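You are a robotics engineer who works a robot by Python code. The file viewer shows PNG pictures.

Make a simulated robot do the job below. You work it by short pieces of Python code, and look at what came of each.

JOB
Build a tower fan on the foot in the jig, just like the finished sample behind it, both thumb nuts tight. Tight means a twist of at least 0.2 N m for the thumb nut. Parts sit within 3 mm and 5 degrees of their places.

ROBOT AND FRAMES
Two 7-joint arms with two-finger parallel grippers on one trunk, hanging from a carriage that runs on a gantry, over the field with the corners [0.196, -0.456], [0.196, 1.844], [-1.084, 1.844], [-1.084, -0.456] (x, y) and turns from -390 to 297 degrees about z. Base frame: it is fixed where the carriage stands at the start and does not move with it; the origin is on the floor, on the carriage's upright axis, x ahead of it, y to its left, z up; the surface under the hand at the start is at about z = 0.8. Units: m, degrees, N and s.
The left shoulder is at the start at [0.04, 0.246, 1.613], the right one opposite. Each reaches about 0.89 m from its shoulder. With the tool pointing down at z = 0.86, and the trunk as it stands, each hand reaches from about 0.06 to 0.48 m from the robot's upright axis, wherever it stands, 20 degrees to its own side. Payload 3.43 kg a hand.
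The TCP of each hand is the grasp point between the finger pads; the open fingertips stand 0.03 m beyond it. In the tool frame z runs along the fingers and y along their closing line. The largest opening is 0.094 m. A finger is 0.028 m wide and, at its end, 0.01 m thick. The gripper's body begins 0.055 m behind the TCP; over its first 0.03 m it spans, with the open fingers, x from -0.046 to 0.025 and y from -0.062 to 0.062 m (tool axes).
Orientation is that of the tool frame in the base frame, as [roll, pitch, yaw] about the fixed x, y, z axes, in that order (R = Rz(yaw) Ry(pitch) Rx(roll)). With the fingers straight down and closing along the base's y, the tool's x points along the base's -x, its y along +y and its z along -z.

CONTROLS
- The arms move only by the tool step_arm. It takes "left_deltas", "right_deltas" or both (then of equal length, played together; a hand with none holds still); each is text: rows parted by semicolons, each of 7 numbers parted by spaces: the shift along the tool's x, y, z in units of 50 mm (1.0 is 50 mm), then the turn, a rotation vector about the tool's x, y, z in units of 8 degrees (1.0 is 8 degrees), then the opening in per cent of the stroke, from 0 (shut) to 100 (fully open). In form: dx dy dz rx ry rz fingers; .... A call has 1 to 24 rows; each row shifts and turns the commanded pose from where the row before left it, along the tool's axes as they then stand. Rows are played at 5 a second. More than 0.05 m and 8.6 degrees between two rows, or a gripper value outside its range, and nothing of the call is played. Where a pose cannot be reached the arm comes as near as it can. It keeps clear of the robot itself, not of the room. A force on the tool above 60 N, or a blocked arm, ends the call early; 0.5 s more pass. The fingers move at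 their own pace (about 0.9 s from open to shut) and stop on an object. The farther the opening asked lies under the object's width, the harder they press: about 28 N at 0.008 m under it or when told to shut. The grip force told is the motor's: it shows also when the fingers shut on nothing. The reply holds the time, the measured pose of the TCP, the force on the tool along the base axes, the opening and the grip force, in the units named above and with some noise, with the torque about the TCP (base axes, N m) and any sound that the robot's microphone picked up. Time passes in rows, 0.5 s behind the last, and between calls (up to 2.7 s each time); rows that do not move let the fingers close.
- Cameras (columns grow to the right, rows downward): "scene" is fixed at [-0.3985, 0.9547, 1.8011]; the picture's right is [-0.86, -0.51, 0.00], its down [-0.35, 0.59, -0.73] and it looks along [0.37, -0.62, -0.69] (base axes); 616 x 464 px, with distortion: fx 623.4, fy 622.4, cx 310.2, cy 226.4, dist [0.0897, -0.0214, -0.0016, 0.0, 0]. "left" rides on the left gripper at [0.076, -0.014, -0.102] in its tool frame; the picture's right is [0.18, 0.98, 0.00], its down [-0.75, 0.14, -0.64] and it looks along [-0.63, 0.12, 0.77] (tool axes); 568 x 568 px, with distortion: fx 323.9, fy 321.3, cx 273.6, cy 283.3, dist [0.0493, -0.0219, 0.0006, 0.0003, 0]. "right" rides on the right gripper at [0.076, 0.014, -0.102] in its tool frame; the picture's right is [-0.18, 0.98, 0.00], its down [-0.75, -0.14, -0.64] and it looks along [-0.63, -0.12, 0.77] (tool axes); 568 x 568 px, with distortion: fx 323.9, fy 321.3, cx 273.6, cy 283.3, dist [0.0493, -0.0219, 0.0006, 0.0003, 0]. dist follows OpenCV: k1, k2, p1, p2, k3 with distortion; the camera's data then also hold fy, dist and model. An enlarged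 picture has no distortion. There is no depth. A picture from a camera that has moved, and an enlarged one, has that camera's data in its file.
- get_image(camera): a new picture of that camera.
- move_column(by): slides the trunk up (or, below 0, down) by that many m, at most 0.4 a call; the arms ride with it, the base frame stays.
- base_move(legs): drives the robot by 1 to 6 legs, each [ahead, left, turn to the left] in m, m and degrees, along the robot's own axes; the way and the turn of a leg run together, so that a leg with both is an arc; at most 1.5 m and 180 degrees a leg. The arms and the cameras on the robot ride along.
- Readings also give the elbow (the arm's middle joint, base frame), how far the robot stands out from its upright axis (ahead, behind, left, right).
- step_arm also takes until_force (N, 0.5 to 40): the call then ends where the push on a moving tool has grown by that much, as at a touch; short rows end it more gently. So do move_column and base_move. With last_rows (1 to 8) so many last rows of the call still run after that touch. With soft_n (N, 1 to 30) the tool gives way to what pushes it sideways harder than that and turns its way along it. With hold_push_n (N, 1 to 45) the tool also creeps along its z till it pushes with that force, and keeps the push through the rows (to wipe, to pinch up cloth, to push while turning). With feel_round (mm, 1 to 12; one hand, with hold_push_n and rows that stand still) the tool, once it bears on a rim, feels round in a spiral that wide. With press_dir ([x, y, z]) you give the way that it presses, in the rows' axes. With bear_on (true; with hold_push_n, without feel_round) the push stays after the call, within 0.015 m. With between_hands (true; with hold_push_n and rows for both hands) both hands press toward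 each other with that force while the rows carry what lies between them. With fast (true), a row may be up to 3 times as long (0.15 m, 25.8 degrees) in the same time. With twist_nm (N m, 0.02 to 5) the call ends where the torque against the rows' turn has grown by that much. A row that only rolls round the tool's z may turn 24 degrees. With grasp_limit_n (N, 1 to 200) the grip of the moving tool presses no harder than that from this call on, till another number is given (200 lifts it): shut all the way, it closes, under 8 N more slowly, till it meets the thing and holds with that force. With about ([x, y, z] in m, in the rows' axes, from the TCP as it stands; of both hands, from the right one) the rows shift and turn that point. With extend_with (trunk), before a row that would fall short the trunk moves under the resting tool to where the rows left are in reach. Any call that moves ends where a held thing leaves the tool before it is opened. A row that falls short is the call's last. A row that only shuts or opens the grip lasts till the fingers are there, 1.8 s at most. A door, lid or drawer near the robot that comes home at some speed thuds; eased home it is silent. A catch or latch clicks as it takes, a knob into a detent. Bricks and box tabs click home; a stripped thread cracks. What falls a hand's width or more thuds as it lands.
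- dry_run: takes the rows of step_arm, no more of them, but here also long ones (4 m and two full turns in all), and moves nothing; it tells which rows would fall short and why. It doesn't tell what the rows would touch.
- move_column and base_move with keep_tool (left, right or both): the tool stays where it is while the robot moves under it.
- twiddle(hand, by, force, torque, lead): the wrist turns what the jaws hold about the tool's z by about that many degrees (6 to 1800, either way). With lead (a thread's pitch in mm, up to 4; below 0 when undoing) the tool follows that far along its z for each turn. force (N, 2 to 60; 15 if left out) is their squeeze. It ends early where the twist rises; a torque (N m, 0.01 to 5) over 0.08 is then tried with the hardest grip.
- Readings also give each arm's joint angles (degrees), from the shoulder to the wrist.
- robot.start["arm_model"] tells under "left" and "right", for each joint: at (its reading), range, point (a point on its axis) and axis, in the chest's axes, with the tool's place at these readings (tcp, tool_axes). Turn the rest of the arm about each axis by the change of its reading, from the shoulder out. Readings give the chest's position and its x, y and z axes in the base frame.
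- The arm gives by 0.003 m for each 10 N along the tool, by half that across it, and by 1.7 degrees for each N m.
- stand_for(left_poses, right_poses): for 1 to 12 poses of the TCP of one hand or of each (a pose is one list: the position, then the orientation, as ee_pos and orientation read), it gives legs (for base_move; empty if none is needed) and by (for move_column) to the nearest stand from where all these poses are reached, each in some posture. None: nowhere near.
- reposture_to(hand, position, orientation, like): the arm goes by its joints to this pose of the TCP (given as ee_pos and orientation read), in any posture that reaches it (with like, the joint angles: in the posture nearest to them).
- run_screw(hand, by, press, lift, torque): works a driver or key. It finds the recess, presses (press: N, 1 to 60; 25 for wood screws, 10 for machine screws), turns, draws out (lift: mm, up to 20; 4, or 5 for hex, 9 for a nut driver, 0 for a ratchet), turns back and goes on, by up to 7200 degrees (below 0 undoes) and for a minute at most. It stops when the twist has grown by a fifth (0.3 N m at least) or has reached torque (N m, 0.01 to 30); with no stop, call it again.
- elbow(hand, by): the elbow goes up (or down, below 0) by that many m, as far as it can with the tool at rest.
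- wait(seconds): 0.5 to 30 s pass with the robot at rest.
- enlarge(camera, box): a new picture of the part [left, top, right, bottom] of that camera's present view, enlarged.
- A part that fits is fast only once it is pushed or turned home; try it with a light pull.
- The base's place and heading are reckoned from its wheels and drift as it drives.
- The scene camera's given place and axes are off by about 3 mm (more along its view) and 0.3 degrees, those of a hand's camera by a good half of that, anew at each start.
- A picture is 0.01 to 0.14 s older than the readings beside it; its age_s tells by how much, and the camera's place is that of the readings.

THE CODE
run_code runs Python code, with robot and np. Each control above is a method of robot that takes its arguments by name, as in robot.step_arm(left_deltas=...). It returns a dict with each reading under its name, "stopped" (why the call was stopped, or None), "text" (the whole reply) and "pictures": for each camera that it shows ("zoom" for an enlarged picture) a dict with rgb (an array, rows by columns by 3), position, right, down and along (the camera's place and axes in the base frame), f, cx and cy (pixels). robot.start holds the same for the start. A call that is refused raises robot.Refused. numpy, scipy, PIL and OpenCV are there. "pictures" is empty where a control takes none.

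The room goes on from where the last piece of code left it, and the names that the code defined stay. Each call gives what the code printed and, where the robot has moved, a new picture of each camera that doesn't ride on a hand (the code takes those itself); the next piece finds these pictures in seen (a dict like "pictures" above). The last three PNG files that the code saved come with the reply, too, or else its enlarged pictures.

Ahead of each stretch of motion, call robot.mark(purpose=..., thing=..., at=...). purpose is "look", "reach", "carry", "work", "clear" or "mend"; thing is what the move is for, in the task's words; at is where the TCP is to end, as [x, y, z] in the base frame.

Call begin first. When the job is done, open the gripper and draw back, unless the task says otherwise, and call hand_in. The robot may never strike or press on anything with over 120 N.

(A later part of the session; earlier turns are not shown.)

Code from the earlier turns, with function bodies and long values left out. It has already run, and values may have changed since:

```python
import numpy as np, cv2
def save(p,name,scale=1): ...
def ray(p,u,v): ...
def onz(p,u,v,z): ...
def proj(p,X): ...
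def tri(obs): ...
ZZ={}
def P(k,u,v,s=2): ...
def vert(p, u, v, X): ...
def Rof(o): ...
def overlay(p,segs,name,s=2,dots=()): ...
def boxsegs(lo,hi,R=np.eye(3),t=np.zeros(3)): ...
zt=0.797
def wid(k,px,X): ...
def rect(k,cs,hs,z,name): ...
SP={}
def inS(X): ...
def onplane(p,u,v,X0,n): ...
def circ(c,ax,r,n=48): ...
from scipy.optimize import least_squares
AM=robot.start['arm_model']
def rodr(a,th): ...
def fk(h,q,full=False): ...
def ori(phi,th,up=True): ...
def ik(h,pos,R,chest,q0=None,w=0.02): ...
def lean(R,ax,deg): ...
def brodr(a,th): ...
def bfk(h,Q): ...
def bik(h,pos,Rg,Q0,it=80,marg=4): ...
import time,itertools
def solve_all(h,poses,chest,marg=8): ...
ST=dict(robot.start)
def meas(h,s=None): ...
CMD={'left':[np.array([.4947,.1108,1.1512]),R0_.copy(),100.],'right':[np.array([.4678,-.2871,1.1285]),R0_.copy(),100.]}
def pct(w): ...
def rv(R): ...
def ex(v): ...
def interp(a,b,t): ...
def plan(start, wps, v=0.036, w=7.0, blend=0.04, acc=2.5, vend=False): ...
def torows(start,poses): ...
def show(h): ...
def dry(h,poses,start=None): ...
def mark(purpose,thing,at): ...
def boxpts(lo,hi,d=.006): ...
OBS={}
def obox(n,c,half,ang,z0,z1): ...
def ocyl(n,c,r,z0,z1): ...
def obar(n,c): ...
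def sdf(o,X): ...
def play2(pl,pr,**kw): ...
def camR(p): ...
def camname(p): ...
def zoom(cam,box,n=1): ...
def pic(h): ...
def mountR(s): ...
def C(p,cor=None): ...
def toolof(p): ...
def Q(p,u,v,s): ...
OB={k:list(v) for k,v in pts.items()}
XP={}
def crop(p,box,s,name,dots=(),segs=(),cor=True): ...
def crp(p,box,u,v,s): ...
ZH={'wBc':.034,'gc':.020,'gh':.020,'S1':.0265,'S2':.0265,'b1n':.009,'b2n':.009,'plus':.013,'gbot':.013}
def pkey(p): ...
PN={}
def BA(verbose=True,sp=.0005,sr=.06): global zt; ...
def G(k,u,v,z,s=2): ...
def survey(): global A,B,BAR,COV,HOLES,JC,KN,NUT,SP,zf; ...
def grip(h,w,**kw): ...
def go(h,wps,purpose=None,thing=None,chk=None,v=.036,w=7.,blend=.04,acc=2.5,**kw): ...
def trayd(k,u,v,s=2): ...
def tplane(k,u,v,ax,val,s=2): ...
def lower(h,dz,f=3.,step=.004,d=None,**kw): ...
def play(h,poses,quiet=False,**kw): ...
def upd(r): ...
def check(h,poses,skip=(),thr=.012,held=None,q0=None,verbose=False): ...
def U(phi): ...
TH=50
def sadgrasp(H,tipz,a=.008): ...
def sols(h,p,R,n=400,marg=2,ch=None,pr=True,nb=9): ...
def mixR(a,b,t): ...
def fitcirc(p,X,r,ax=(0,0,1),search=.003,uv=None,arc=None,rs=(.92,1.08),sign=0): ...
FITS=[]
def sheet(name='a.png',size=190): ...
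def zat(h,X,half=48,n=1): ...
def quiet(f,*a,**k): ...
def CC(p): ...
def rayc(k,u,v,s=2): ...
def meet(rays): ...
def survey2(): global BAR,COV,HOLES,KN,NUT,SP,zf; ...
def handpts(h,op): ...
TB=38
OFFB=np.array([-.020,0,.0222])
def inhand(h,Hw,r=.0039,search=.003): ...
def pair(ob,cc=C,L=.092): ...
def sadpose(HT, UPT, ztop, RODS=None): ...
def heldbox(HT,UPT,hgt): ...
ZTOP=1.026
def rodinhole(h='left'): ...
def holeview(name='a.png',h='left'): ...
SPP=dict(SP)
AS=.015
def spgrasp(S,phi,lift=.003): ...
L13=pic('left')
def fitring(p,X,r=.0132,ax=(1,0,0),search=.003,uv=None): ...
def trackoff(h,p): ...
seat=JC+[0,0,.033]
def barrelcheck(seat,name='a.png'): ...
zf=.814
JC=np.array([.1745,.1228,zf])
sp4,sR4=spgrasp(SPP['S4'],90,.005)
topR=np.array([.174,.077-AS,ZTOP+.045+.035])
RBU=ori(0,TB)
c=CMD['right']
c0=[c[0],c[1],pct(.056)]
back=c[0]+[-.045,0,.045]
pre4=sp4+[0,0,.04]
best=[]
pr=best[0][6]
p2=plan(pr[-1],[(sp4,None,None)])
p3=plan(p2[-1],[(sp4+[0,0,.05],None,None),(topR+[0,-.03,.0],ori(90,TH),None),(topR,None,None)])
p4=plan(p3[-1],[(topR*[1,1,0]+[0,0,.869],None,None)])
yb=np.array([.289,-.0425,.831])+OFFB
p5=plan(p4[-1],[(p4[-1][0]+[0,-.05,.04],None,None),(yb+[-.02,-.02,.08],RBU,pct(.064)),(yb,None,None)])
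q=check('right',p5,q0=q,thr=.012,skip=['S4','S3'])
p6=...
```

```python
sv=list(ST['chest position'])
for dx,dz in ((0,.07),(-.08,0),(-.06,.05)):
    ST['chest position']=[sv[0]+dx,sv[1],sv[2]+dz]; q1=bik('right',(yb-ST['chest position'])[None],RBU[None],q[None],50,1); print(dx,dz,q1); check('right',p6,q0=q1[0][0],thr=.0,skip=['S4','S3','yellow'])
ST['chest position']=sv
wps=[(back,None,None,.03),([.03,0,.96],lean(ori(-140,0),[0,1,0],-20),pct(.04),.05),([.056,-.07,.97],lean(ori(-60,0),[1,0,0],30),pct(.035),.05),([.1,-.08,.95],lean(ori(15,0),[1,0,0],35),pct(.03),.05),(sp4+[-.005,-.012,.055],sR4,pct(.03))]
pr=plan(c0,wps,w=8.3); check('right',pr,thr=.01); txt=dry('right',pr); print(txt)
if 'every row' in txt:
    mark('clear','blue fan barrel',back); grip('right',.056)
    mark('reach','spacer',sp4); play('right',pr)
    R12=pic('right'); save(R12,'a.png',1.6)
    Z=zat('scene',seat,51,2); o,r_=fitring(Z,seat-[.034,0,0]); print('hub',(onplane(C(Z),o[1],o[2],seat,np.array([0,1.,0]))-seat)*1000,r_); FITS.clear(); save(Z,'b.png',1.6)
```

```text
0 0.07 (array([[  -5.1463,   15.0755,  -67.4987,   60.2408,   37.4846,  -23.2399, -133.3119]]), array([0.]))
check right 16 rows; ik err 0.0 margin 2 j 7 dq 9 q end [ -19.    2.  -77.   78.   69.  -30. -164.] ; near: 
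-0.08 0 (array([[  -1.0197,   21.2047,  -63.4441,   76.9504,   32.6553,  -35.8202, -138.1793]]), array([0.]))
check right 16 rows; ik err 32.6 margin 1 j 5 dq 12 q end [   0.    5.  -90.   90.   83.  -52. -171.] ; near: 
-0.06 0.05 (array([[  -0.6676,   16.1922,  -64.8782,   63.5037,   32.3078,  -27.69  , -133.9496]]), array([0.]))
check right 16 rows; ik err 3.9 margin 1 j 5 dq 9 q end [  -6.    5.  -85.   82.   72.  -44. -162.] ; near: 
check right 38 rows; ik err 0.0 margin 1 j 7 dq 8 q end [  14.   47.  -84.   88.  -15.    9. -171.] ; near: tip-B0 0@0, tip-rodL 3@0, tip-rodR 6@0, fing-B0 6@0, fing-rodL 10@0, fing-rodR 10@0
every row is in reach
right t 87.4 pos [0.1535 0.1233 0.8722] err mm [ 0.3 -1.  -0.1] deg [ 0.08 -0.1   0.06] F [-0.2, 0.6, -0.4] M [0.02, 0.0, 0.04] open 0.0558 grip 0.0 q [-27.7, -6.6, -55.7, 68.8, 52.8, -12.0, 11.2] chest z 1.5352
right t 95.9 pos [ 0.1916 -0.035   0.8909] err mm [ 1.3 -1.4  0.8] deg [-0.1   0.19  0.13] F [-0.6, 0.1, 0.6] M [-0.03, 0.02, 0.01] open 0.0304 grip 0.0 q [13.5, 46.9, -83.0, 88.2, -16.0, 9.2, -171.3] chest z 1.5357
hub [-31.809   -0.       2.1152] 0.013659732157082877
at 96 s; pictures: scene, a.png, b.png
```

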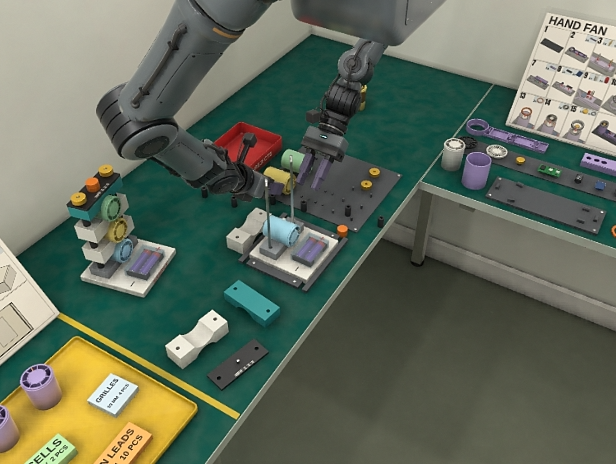

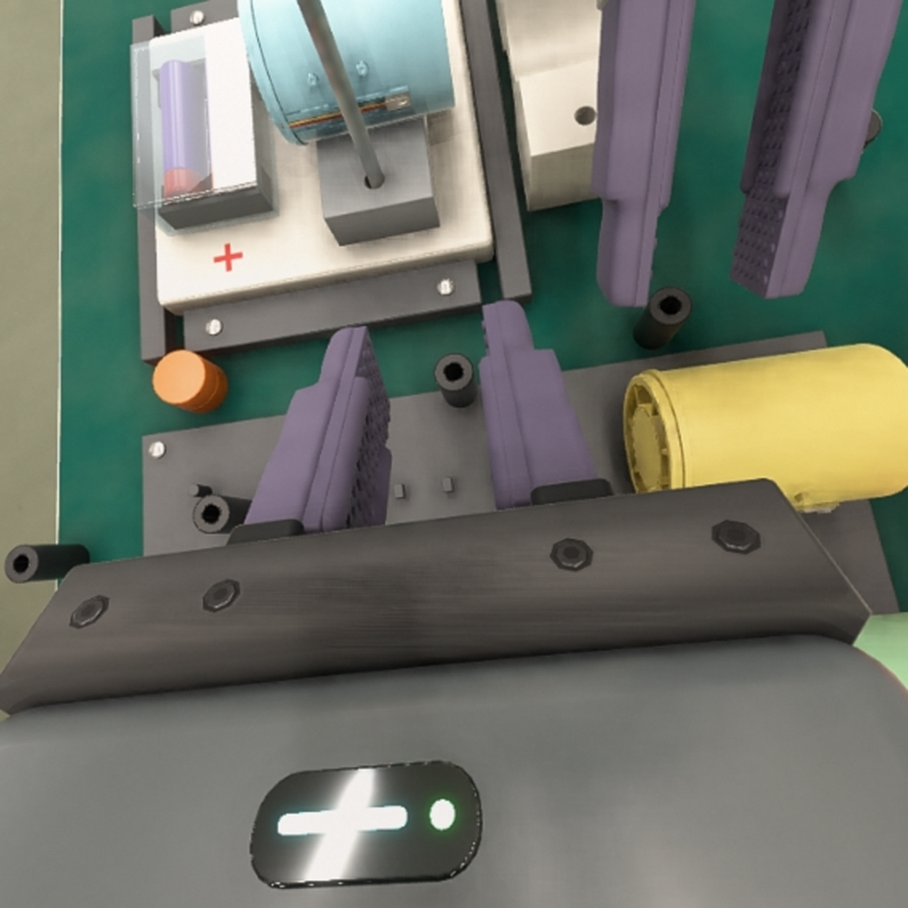

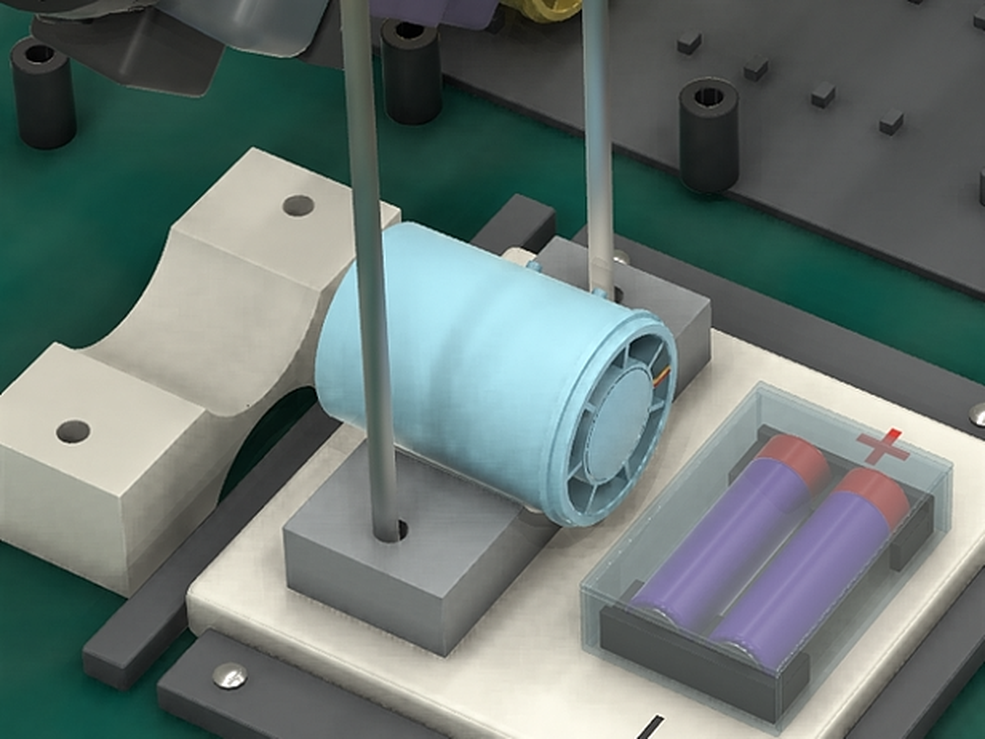

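```python
def barsegs(c):
    return [circ(c+[x,0,0],[1,0,0],r) for x,r in((-.0338,.0137),(-.0338,.0245),(.0327,.0248))]
rodsegs=[circ([.1745,y,z],[0,0,1],.003) for y in(.0768,.1688) for z in(.834,.87,.9)]
zr=zoom('right',[130,0,310,180],2)
overlay(C(zr),barsegs(seat)+[(s,(255,255,0)) for s in rodsegs+boxsegs(JC+[-.022,-.058,0],JC+[.022,.058,.02])],'a.png',2)
overlay(C(Z),barsegs(seat)+[(s,(255,255,0)) for s in rodsegs+boxsegs(JC+[-.022,-.058,0],JC+[.022,.058,.02])],'b.png',2)
```

```text
at 96 s; pictures: a.png, b.png
```

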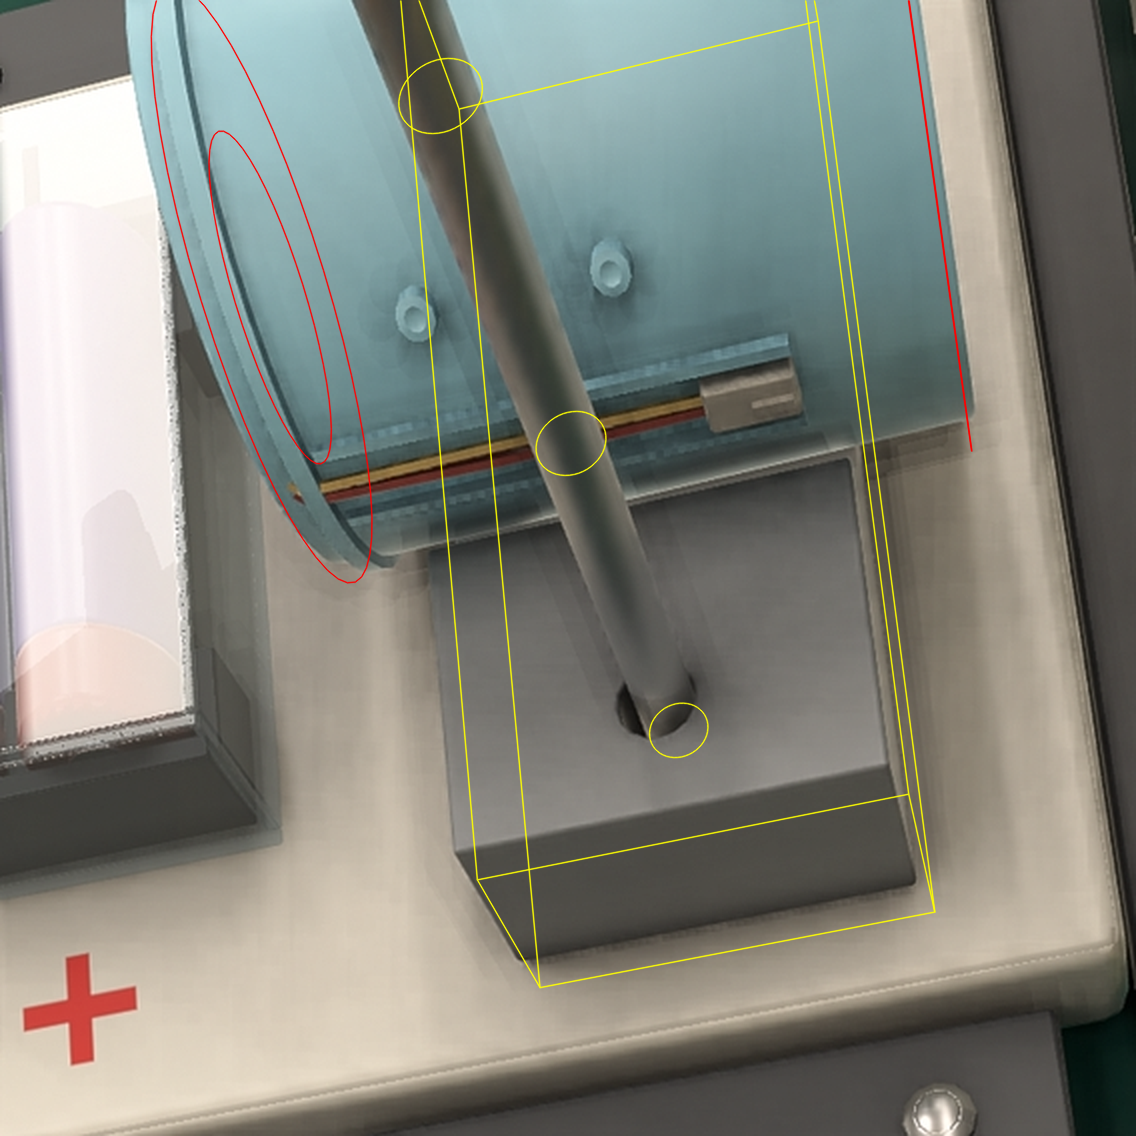

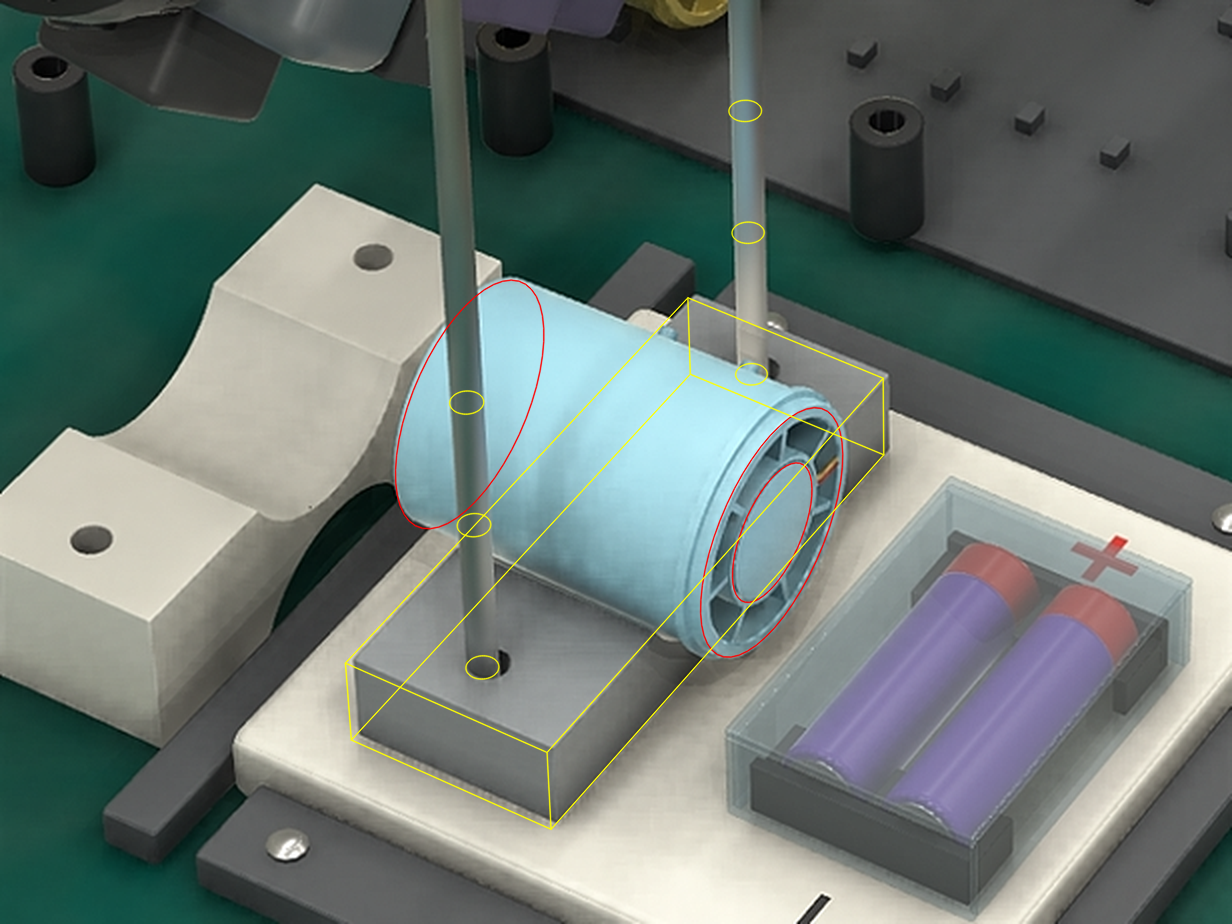

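```python
OB['jplus'].append(P(zr,80,1009)); OB['scr4'].append(P(R12,213,327,1.6)); OB['scr3'].append(P(R12,157,450,1.6)); OB['scr2'].append(P(R12,196,17,1.6))
for k in ('S3','S5','S6'): OB[k].append(fitcirc(zat('right',XP[k]),XP[k],.0036,search=.004)[0])
OB['S4']=[fitcirc(ZZ['knob'],SPP['S4'],.0036,search=.001)[0],fitcirc(zat('right',SPP['S4']),SPP['S4'],.0036,search=.004)[0]]
OB['wBh1'].append(fitcirc(zat('right',XP['wBh1']),XP['wBh1'],.0039,search=.004)[0])
for k in ('S1','S2','S3','S4','S6'): ZH[k]=.026
for k in ('m1','m2','h1b','h2b','rodLb','rodRb','jplus','plus','gbot'): ZH[k]=.0145
sheet('a.png'); BA(False); print('pose noise',PN[pkey(R12)][:3]*1000,np.degrees(PN[pkey(R12)][3:]), trackoff('right',R12)*1000)
for k in ('S3','S4','S5','S6','tipR','tipL','rodRb','rodLb','jplus'): print(k,XP[k])
print({k[0][0]+str(i):(v[:3]*1000).round(1).tolist() for i,(k,v) in enumerate(PN.items())})
```

```text
scene [ 0.06 -1.94  6.1 ] [ 0.236  0.021 -0.166] +- [1.4 1.3 1.5]
left [-1.94 -0.48 -1.12] [-0.042  0.133  0.137] +- [0.2 0.3 0.5]
right [1.04 1.72 0.51] [0.029 0.079 0.006] +- [0.3 0.4 0.5]
finger [13.4515 28.9623  0.8429] table 0.8006 +- 0.0004 odo [ 0.0412 -0.0371] cost 75.3
pose noise [-0.0415 -0.6048 -1.2308] [-0.0516 -0.0094  0.0016] [ 1.2306 -2.3613  0.8802]
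S3 [0.2744 0.0094 0.8259]
S4 [ 0.1939 -0.0038  0.8292]
S5 [ 0.096  -0.0446  0.8296]
S6 [ 0.0139 -0.0536  0.8258]
tipR [0.174  0.0773 1.0266]
tipL [0.174  0.1694 1.0266]
rodRb [0.1745 0.0772 0.8159]
rodLb [0.1745 0.169  0.8151]
jplus [0.101  0.0691 0.8158]
{'l0': [-0.3, 0.3, 0.6], 'l1': [0.9, 0.1, 0.2], 'l2': [0.0, -0.0, -0.1], 'r3': [0.1, 0.0, -0.0], 'r4': [-0.0, -0.1, 0.0], 'l5': [0.1, 0.1, -0.0], 'l6': [-0.4, 0.5, 0.3], 'r7': [0.3, -0.1, 0.4], 'r8': [-0.1, 0.2, 0.2], 'r9': [0.0, -0.5, -0.3], 'l10': [-0.3, -0.3, -0.3], 'l11': [0.1, 0.1, -0.0], 'r12': [-0.2, 0.2, -0.2], 'r13': [-0.0, -0.6, -1.2]}
at 96 s; pictures: a.png
```

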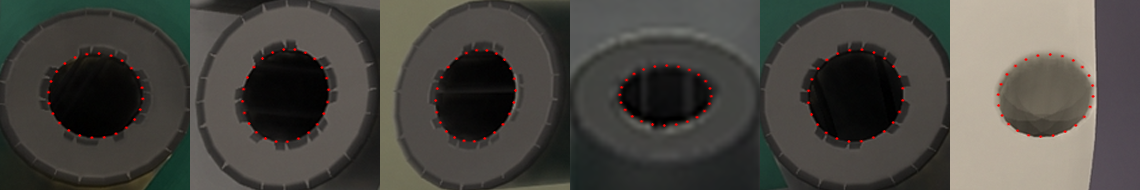

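```python
ZH['S4']=.029; ZH['S5']=.029
for k in ('m1','m2','h1b','h2b','rodLb','rodRb','jplus','plus','gbot'): ZH[k]=.015
quiet(BA,False); zf=.8155; JC=np.array([.1744,.1231,zf]); ZTOP=XP['tipL'][2]; TIPS=np.array([XP['tipR'],XP['tipL']]); print(zt,TIPS)
for k in ('S1','S2','S3','S4','S5','S6'): SPP[k]=XP[k].copy(); ocyl(k,SPP[k],.0075,zt,SPP[k][2])
obox('T0',JC,[.022,.058],0,zf,zf+.02); obar('B0',JC+[.001,0,.033]); obox('foot',JC+[-.035,0,0],[.075,.07],0,zt,zf)
def spgrasp(S,phi,lift=.005): 
    p=S-AS*U(phi); p[2]=S[2]-.026+lift+.030; return p,ori(phi,TH)
SPT={}
def spacer_grip(h,k,phi,pre):
    off=trackoff(h,pre); p,R=spgrasp(SPP[k],phi); print('track',off*1000)
    go(h,[(p-off+[0,0,.022],R,None,.01),(p-off,R,pct(.026))],'reach','spacer',v=.02,acc=2,quiet=True); grip(h,.005); OBS.pop(k,None)
    pc=pic(h); t,R=toolof(pc); o,r_=fitcirc(zat(h,SPP[k],n=2),SPP[k],.0036,search=.003); X=onz(C(o[0]),o[1],o[2],SPP[k][2])
    SPT[h]=(R.T@(X-t),R.T@np.array([0,0,1.]),o); print('in hand',SPT[h][0]*1000,'bore',r_*2000,'moved',(X-SPP[k])*1000); return pc
def sp_pose(h,XY,zbot,phi):
    T,up,_=SPT[h]; R=ori(phi,TH); a=np.cross(R@up,[0,0,1.]); R=ex(a)@R; return np.r_[XY[:2],zbot+.026]-R@T,R
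pc=spacer_grip('left','S3',-97,L13); save(pc,'a.png',1.4); sheet('b.png',300)
hp,hR=sp_pose('left',TIPS[1],ZTOP+.045,-90); c=CMD['left']
spheld=lambda h: np.vstack([circ(SPT[h][0]-SPT[h][1]*z,SPT[h][1],.0075,12) for z in(0,.013,.026)])
pl=plan(c,[(c[0]+[0,0,.06],None,None,.04),([.265,.17,hp[2]-.02],hR,None,.06),(hp+[0,0,.022],hR,None,.015),(hp,hR,None)])
check('left',pl,held=spheld('left'),thr=.025); print(dry('left',pl))
```

```text
0.8003733245680335 [[0.174  0.0773 1.0266]
 [0.1741 0.1694 1.0266]]
track [-1.5083 -0.6982 -2.4075]
left t 97.9 pos [0.2755 0.025  0.8346] err mm [-2.2  0.  -2.7] deg [-0.05  0.39  0.24] F [0.9, 0.2, 0.3] M [-0.04, 0.0, 0.0] open 0.0131 grip 25.1 q [34.9, 12.0, -112.4, 54.2, -5.4, 18.1, -149.0] chest z 1.5357
in hand [ 3.4053  0.0884 16.9939] bore 7.152744719193996 moved [-0.1671  0.925   0.    ]
check left 14 rows; ik err 0.0 margin 9 j 4 dq 10 q end [  50.   68. -116.  133.   -9.   -8. -153.] ; near: tip-yellow 9@0, held-table 10@0, held-mat 10@0, tip-table 14@0, tip-mat 15@0, held-yellow 20@1, rail-B0 21@0, back-whiteB 22@0, body-B0 23@0, fing-whiteB 23@0
every row is in reach
at 98 s; pictures: scene, a.png, b.png
```

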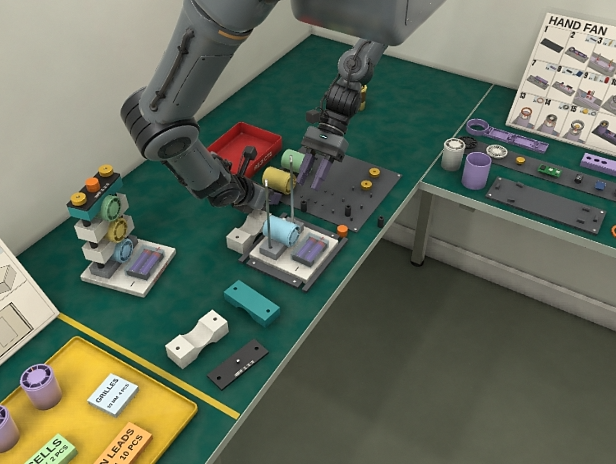

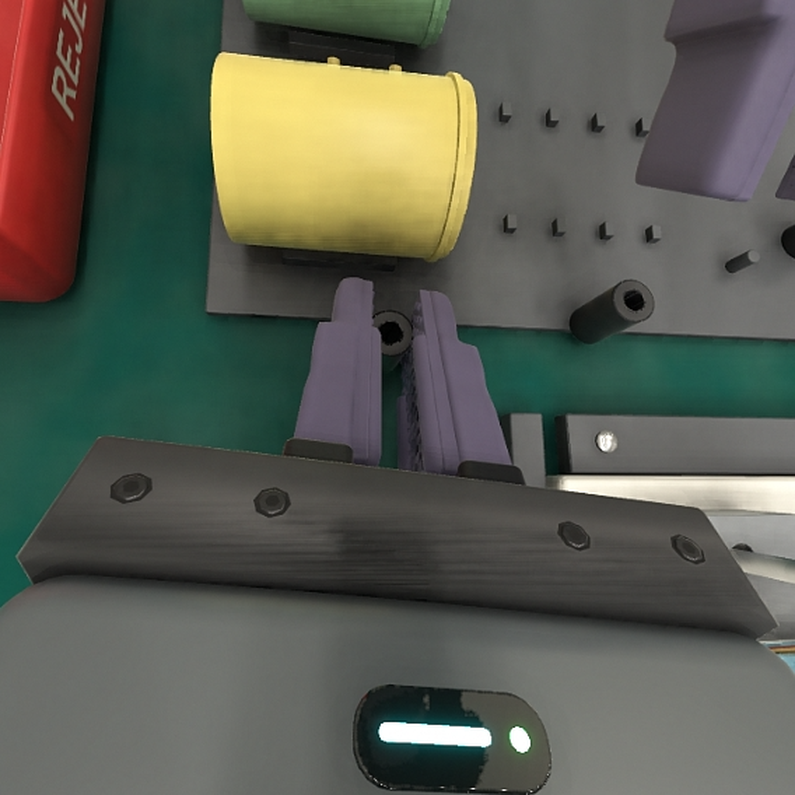

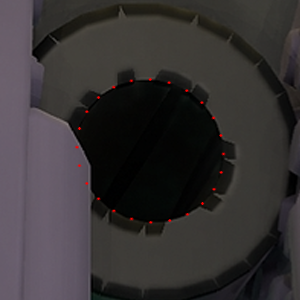

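```python
hp=hp+[.003,0,0]
pl=plan(c,[(c[0]+[0,0,.06],None,None,.04),([.265,.17,hp[2]-.02],hR,None,.06),(hp+[.003,0,.022],hR,None,.015),(hp,hR,None)])
mark('carry','spacer',sp_pose('left',TIPS[1],zf+.02,-90)[0]); play('left',pl)
def sight(h,i,zs=None):
    p=pic(h); t,R=toolof(p); Xs=R@SPT[h][0]+t; z=zat(h,(Xs*.35+TIPS[i]*.65),n=3)
    o,r_=fitcirc(z,Xs,.0036,search=.0015); ot,rt=fitcirc(z,TIPS[i],.0019,search=.003)
    S_=onz(C(z),o[1],o[2],Xs[2]); T_=onz(C(z),ot[1],ot[2],ZTOP); up=R@SPT[h][1]
    print('spacer top',S_,'drift in hand',((S_-Xs)*1000).round(2),'tip',((T_-TIPS[i])*1000).round(2),'radii',round(r_*1000,2),round(rt*1000,2),'tilt',np.degrees(up[:2]).round(2))
    save(z,'a.png',1.3); sheet('b.png',250); d=T_-(S_-up*.026); print('to go',d*1000); return d
d=sight('left',1)
```

```text
left t 101.0 pos [0.1751 0.1876 1.1032] err mm [-2.1  3.  -2.7] deg [-0.26  0.35  0.38] F [-0.6, 0.2, 0.4] M [0.03, 0.03, 0.01] open 0.0131 grip 24.6 q [48.2, 68.8, -114.1, 132.4, -9.5, -7.4, -152.5] chest z 1.5357
spacer top [0.1757 0.1703 1.0951] drift in hand [-0.01 -0.02  0.  ] tip [-2.6   2.41  0.  ] radii 3.57 2.04 tilt [0.36 0.21]
to go [ -4.0895   1.6439 -42.5015]
at 101 s; pictures: scene, a.png, b.png
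```

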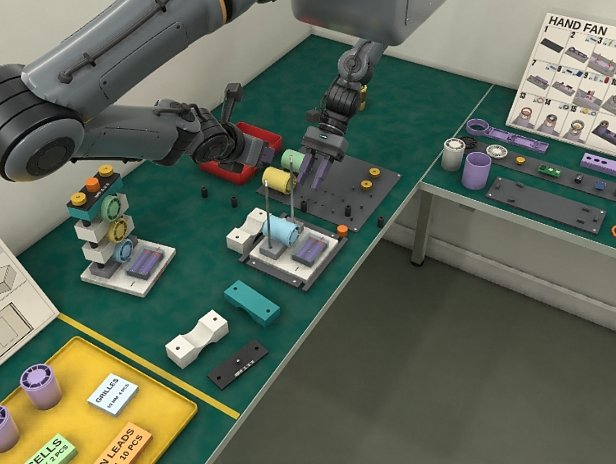

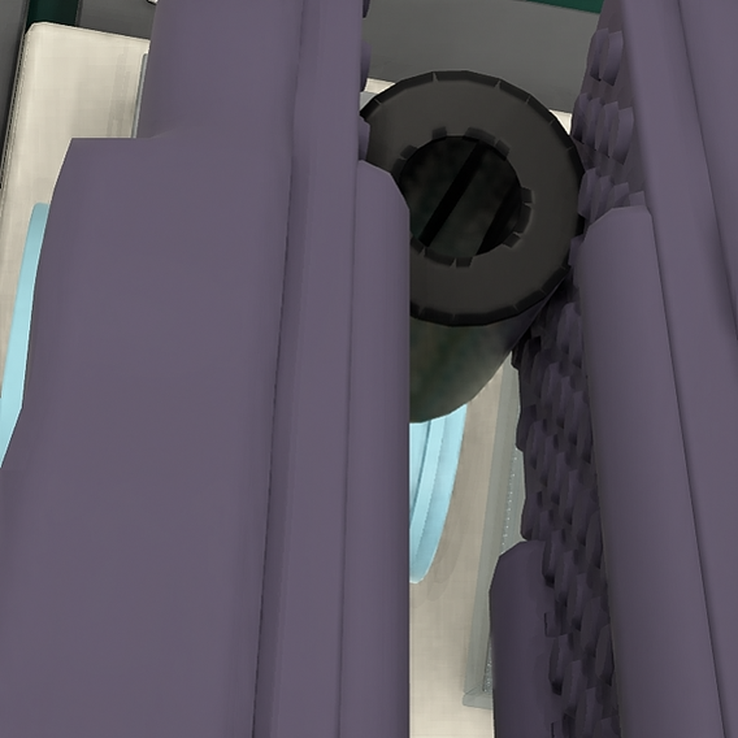

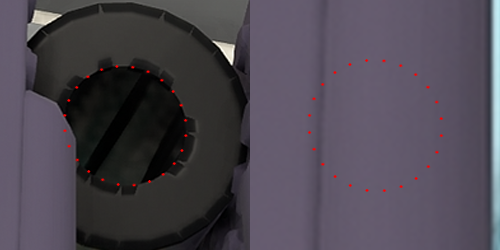

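```python
L14=pic('left'); t,R=toolof(L14); Xs=R@SPT['left'][0]+t
overlay(C(L14),[circ(XP[k],[0,0,1],.004) for k in('tipR','tipL','S1','S2','S4','S5','S6','nut1','nut2','wBh1','wBh2','scr1','scr2','scr3','scr4')],'a.png',2)
Z=zat('scene',Xs-[0,0,.04],51,2); overlay(C(Z),[circ(Xs-[0,0,z],[0,0,1],.0075) for z in(0,.026)],'b.png',2)
```

```text
at 101 s; pictures: a.png, b.png
```

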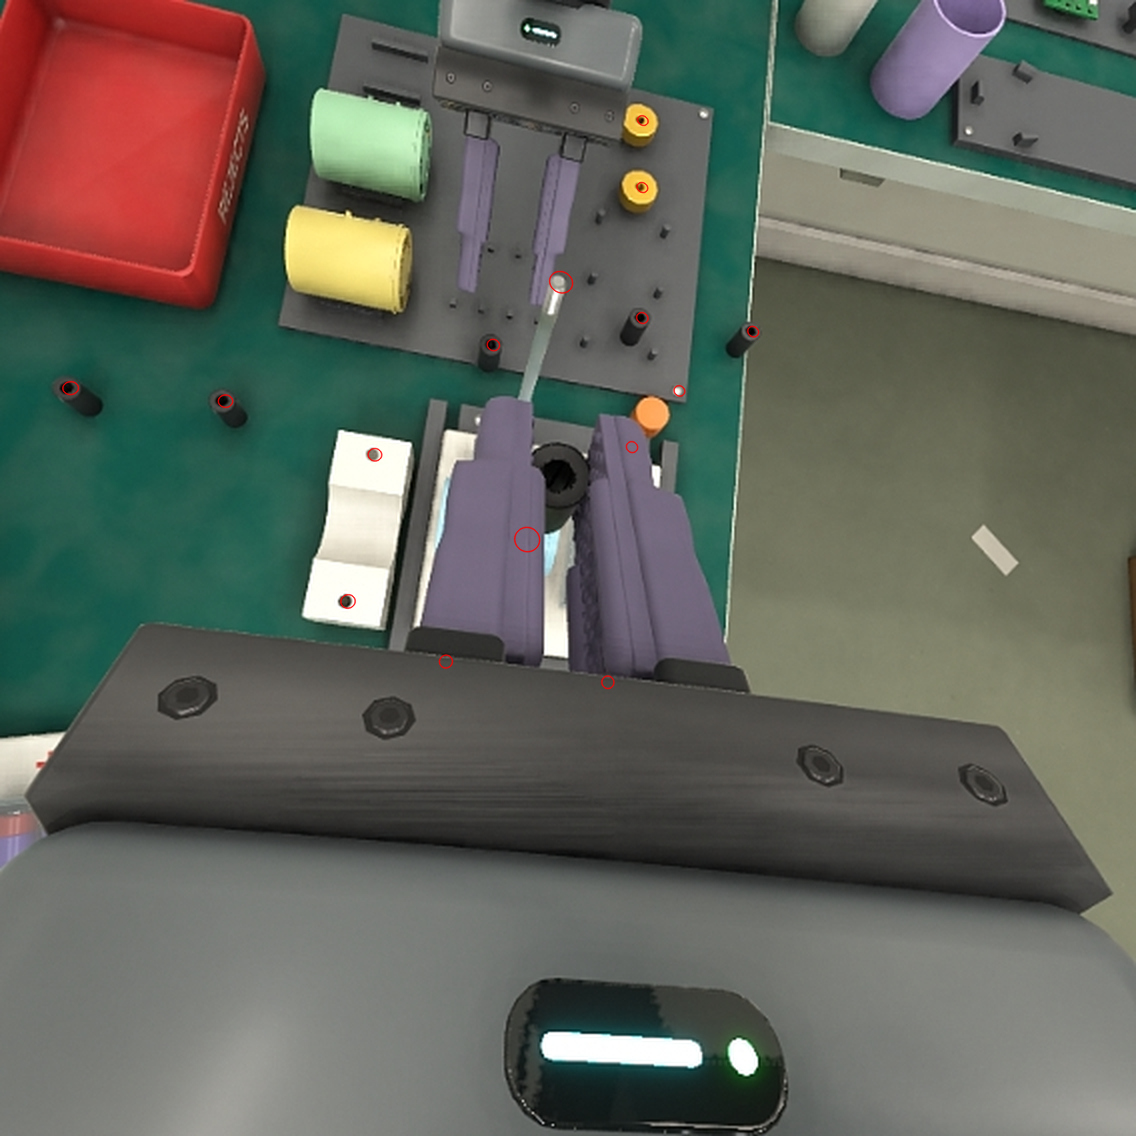

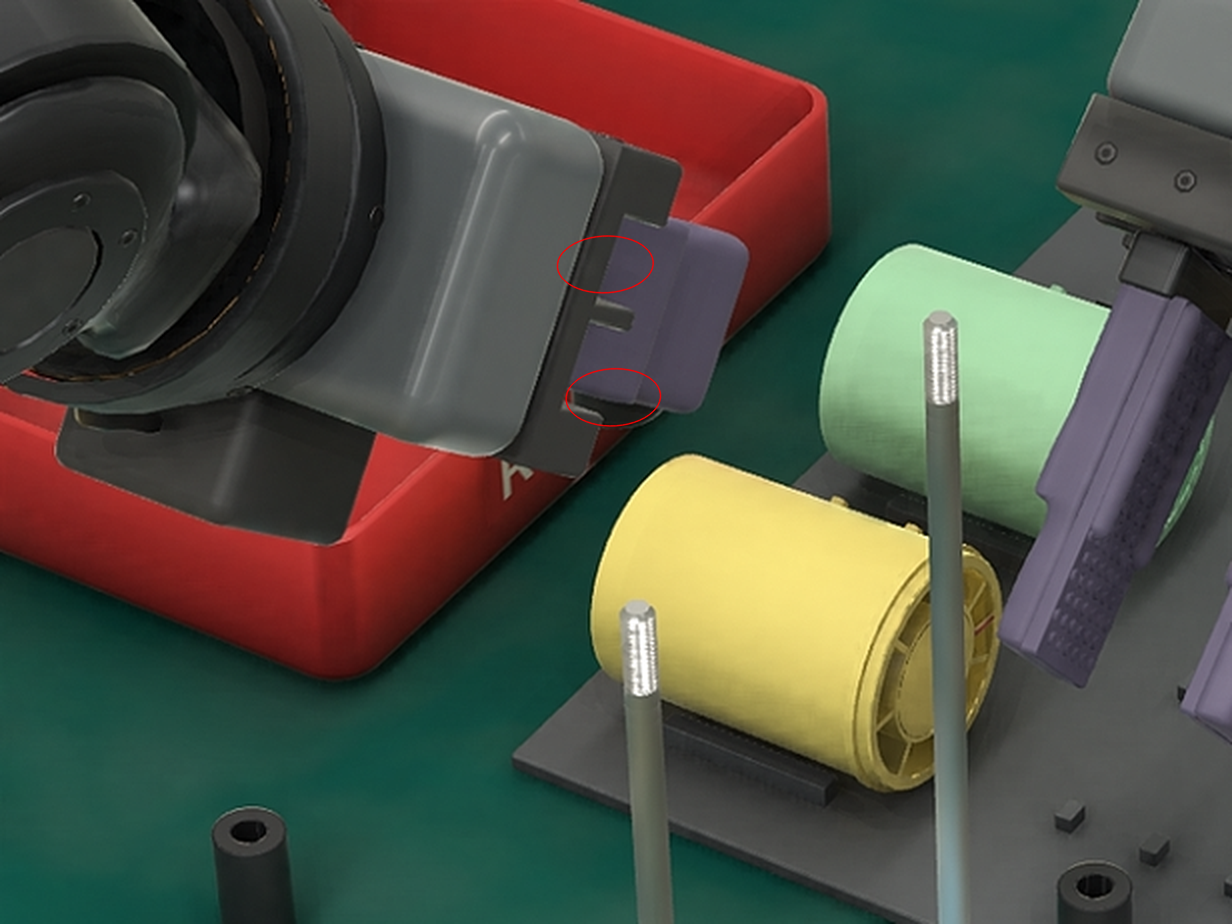

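```python
RAD={'tipR':.0019,'tipL':.0019,'nut1':.0033,'nut2':.0033,'wBh1':.0039,'wBh2':.0039,'th1':.0039,'th2':.0039,'wAh1':.0039,'ph1':.0039}
RAD.update({f'S{i}':.0036 for i in range(1,7)})
def locate(h,names,add=False,sh='b.png'):
    p=pic(h); q=C(p); obs=[]
    for k in names:
        u,v=proj(q,XP[k])[0]
        if not(8<u<560 and 8<v<560): continue
        obs.append((k,fitcirc(zat(h,XP[k],n=2),XP[k],RAD[k],search=.002)[0]))
    Rc=camR(q); D=np.array([Rc.T@ray(C(o[0]),o[1],o[2])[1] for k,o in obs]); X=np.array([XP[k] for k,o in obs])
    def f(x):
        V=(X-q['position']-x[:3])@(ex(x[3:])@Rc); return np.r_[(np.cross(V,D)/(.00005+.0005*np.linalg.norm(V,axis=1))[:,None]).ravel(),x[:3]/.0009,x[3:]/np.radians(.09)]
    s=least_squares(f,np.zeros(6),x_scale=.001,loss='cauchy',f_scale=2); x=s.x
    print('located',(x[:3]*1000).round(2),np.degrees(x[3:]).round(2),{k:round(float(r),1) for (k,o),r in zip(obs,np.linalg.norm(s.fun[:-6].reshape(-1,3),axis=1))})
    if add:
        for k,o in obs: OB[k].append(o)
    if sh: sheet(sh,120)
    else: FITS.clear()
    t,R=toolof(p); E=ex(x[3:]); return q['position']+x[:3]+E@(t-q['position']),E@R
def sp_intool(h):
    o=SPT[h][2]; t,R=toolof(o[0]); o_,d_=trayd(o[0],o[1],o[2],1); return o_+d_*((SPT[h][0]-o_)@SPT[h][1])/(d_@SPT[h][1])
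def sp_err(h,i,names):
    t,R=locate(h,names); b=t+R@(sp_intool(h)-SPT[h][1]*.026); d=TIPS[i]-b; print('spacer bottom to tip',(d*1000).round(2),'tilt',np.degrees((R@SPT[h][1])[:2]).round(2),'track',((t-CMD[h][0])*1000).round(2)); return d
LM=['tipR','S1','S2','S4','S5','S6','nut1','nut2','wBh1','wBh2']
d=sp_err('left',1,LM)
c=CMD['left']; go('left',[(c[0]+d*[1,1,.6],None,None,.008),(c[0]+d+[0,0,.003],None,None)],v=.015,acc=2)
d=sp_err('left',1,LM)
t,R=toolof(pic('left')); Xs=R@SPT['left'][0]+t; Z=zat('scene',Xs-[0,0,.03],51,2); overlay(C(Z),[circ(TIPS[1]-d+[0,0,z],[0,0,1],.0075) for z in(0,.026)],'a.png',2)
```

```text
located [-0.26 -0.2  -0.71] [-0.07  0.1  -0.05] {'tipR': 0.6, 'S1': 0.5, 'S2': 0.6, 'S4': 0.5, 'S5': 0.1, 'S6': 0.2, 'nut1': 0.1, 'nut2': 0.3, 'wBh1': 0.4, 'wBh2': 0.6}
spacer bottom to tip [ -0.9   -0.43 -41.88] tilt [0.47 0.28] track [-1.9   0.59 -3.2 ]
left t 102.5 pos [0.1748 0.184  1.0629] err mm [-1.5 -0.2 -4.1] deg [-0.16  0.42  0.2 ] F [-0.2, 0.1, -1.1] M [0.01, 0.01, 0.02] open 0.0131 grip 25.0 q [46.3, 64.1, -116.5, 125.8, -5.3, -5.5, -154.5] chest z 1.5352
located [-0.6  -1.26  0.25] [-0.11  0.02  0.03] {'tipR': 0.1, 'S1': 0.5, 'S2': 0.4, 'S4': 0.3, 'S5': 0.2, 'S6': 0.1, 'nut1': 0.2, 'nut2': 0.1, 'wBh1': 0.5, 'wBh2': 0.8}
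spacer bottom to tip [-0.35  1.27 -2.42] tilt [0.46 0.26] track [-1.55 -0.7  -3.77]
at 102 s; pictures: scene, b.png, a.png
```

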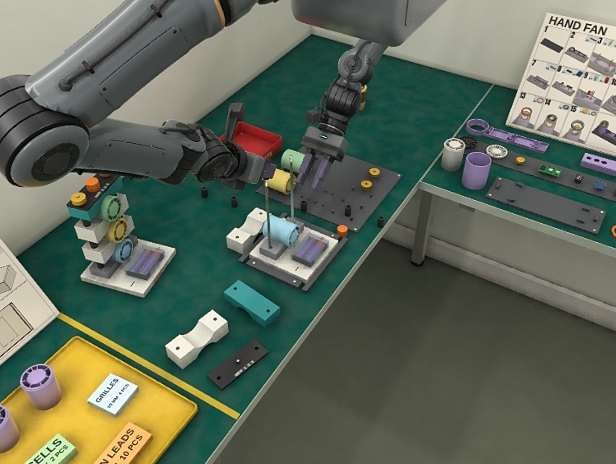

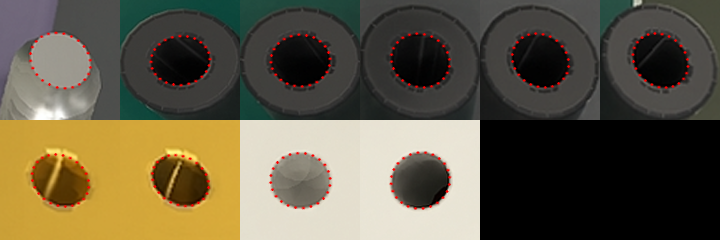

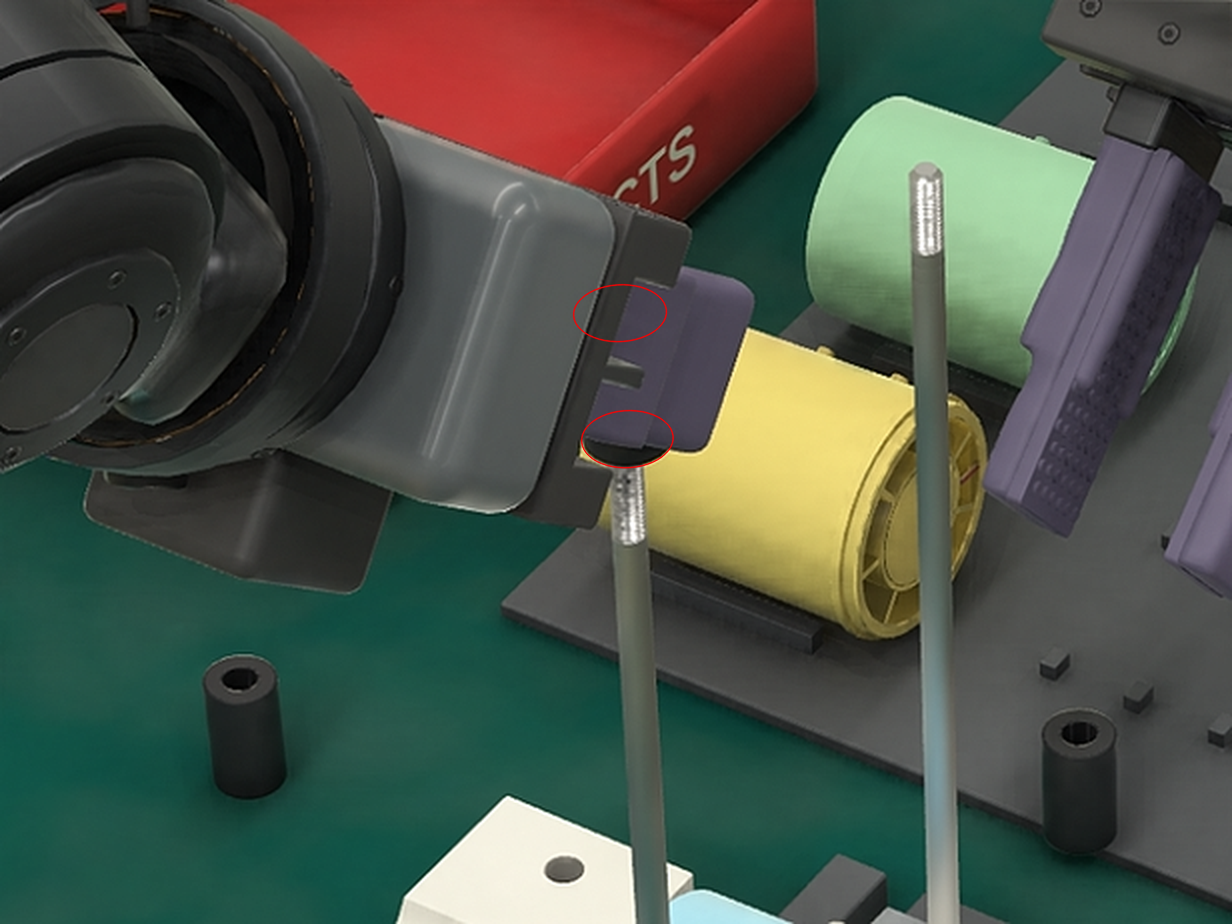

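```python
def slide(h,dxy,zs,f=3.5,slope=(0,0)):
    c=CMD[h]; p0=c[0].copy()
    r=play(h,[(p0+[dxy[0]+slope[0]*z,dxy[1]+slope[1]*z,-z],c[1],c[2]) for z in zs],until_force=f); print('went',((CMD[h][0]-p0)*1000).round(1)); return r
r=slide('left',d[:2],(.001,.004,.008,.012,.015,.018,.022,.028))
d=sp_err('left',1,LM)
```

```text
>> stopped in row 4 (left hand): the force on the tool changed by as much as was asked; the commanded pose now lies on the row's line, as far along as the tool got
left t 103.7 pos [0.1746 0.1855 1.0605] err mm [-1.4  0.  -0. ] deg [-0.16  0.42  0.2 ] F [-0.1, -0.1, -0.4] M [-0.01, 0.03, 0.0] open 0.0131 grip 24.9 q [46.0, 64.1, -116.4, 125.2, -5.2, -5.1, -154.7] chest z 1.5352
went [-0.3  1.3 -6.5]
located [-0.35 -0.22 -1.39] [-0.1   0.13 -0.1 ] {'tipR': 0.7, 'S1': 0.5, 'S2': 0.5, 'S4': 0.2, 'S5': 0.2, 'S6': 0.0, 'nut1': 0.2, 'nut2': 0.2, 'wBh1': 0.6, 'wBh2': 0.7}
spacer bottom to tip [-0.9  -0.17  0.63] tilt [0.43 0.26] track [-0.68 -0.53 -0.33]
at 104 s; pictures: scene, b.png
```

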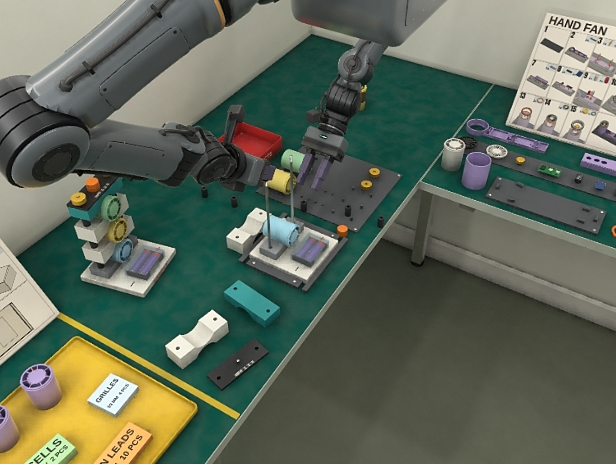

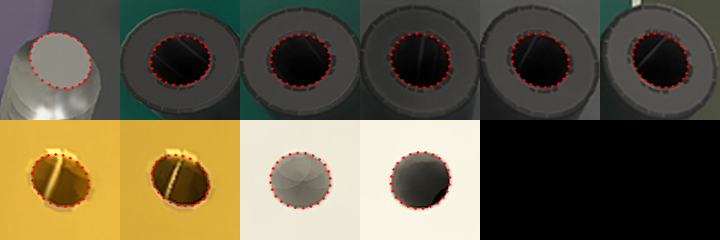

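```python
def scene_lat(i,Xb,name='a.png',r=.0075):
    # side offset of the spacer's lower rim from the rod, square to the scene's view
    Z=zat('scene',Xb,51,4); q=C(Z); n=np.cross(TIPS[i]-q['position'],[0,0,1.]); n/=np.linalg.norm(n)
    o,rr=fitcirc(Z,Xb,r,search=.002,arc=lambda E:(E[:,1]>.15*E[:,1].max())&(np.abs(E[:,0])>.42*E[:,0].max()),rs=(.985,1.015))
    X=onz(q,o[1],o[2],Xb[2]); print('scene: rim',((X-TIPS[i])*1000).round(2),'side dir',n.round(2),'side error (tip - rim)',round((TIPS[i]-X)@n*1000,2),'predicted',round((TIPS[i]-Xb)@n*1000,2))
    u,v=np.round(proj(q,Xb)[0]).astype(int); crop(Z,[u-60,v-50,u+60,v+70],7,name,segs=[circ(X,[0,0,1],r)]+[(circ(TIPS[i]-[0,0,z],[0,0,1],.003),(0,255,0)) for z in(.012,.026)]); FITS.clear(); return (TIPS[i]-X)@n,n
e,n=scene_lat(1,TIPS[1]-d)
o,_=fitcirc(zat('left',TIPS[1]+[0,0,.026],n=2),TIPS[1]+[0,0,.026],.0036,search=.002); FITS.clear(); print(trayd(*o,1)[1],trayd(*SPT['left'][2],1)[1])
```

```text
scene: rim [ 0.84  0.11 -0.63] side dir [-0.81 -0.59  0.  ] side error (tip - rim) 0.75 predicted 0.82
[-0.5164  0.1151  0.8486] [-0.5166  0.1153  0.8484]
at 104 s; pictures: a.png
```

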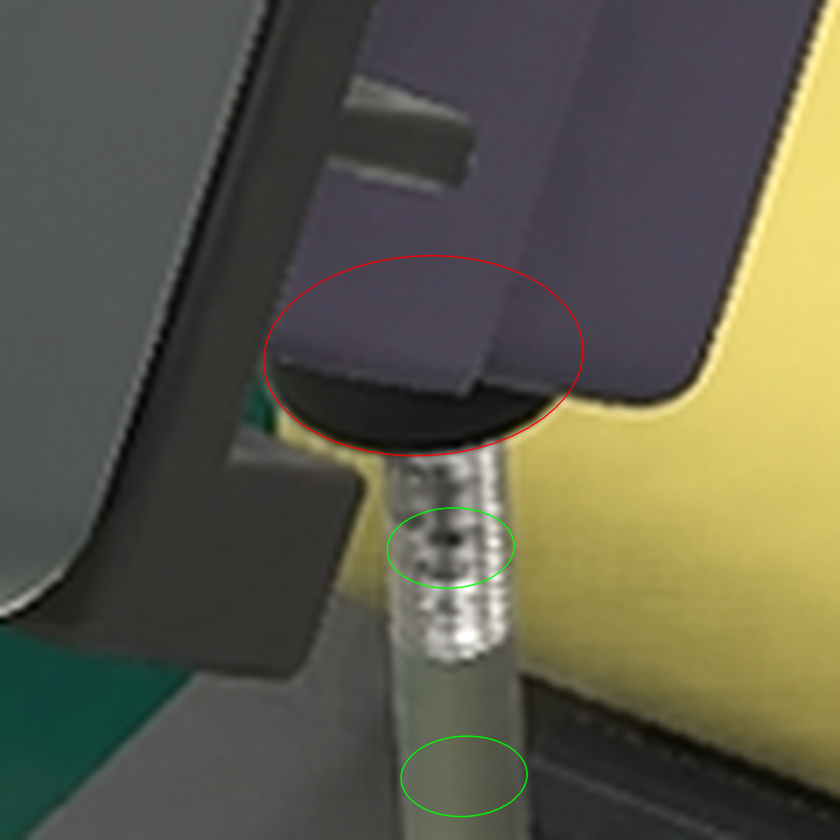

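```python
def resync(h,R=None):
    p,Rm=meas(h); CMD[h][0]=p
    if R is not None: CMD[h][1]=R
def feel(h,n=5,w=2,rows=2):
    c=CMD[h]; pd=c[1].T@np.array([0,0,-1.]); p0=meas(h)[0]
    r=robot.step_arm(**{h+'_deltas':'; '.join([f'0 0 0 0 0 0 {c[2]:.2f}']*rows)},hold_push_n=n,feel_round=w,press_dir=[round(float(x),4) for x in pd]); upd(r); resync(h); show(h); print('went',((meas(h)[0]-p0)*1000).round(1)); return r
r=feel('left')
d=sp_err('left',1,LM)
```

```text
left t 116.1 pos [0.1756 0.1847 0.9852] err mm [0. 0. 0.] deg [-0.16  0.42  0.2 ] F [-0.9, -0.1, -0.2] M [0.0, 0.02, 0.03] open 0.0131 grip 25.1 q [39.4, 55.8, -116.1, 110.7, 0.0, 0.4, -156.9] chest z 1.5352
went [  1.   -0.8 -75.3]
located [-0.47  0.41  0.67] [-0.04  0.09  0.02] {'S2': 0.6, 'S4': 0.5, 'S5': 0.3, 'S6': 0.1, 'nut1': 0.4, 'wBh1': 0.4, 'wBh2': 0.7}
spacer bottom to tip [-0.22  0.36 76.23] tilt [0.38 0.21] track [-1.02 -0.32 -0.59]
at 116 s; pictures: scene, b.png
```

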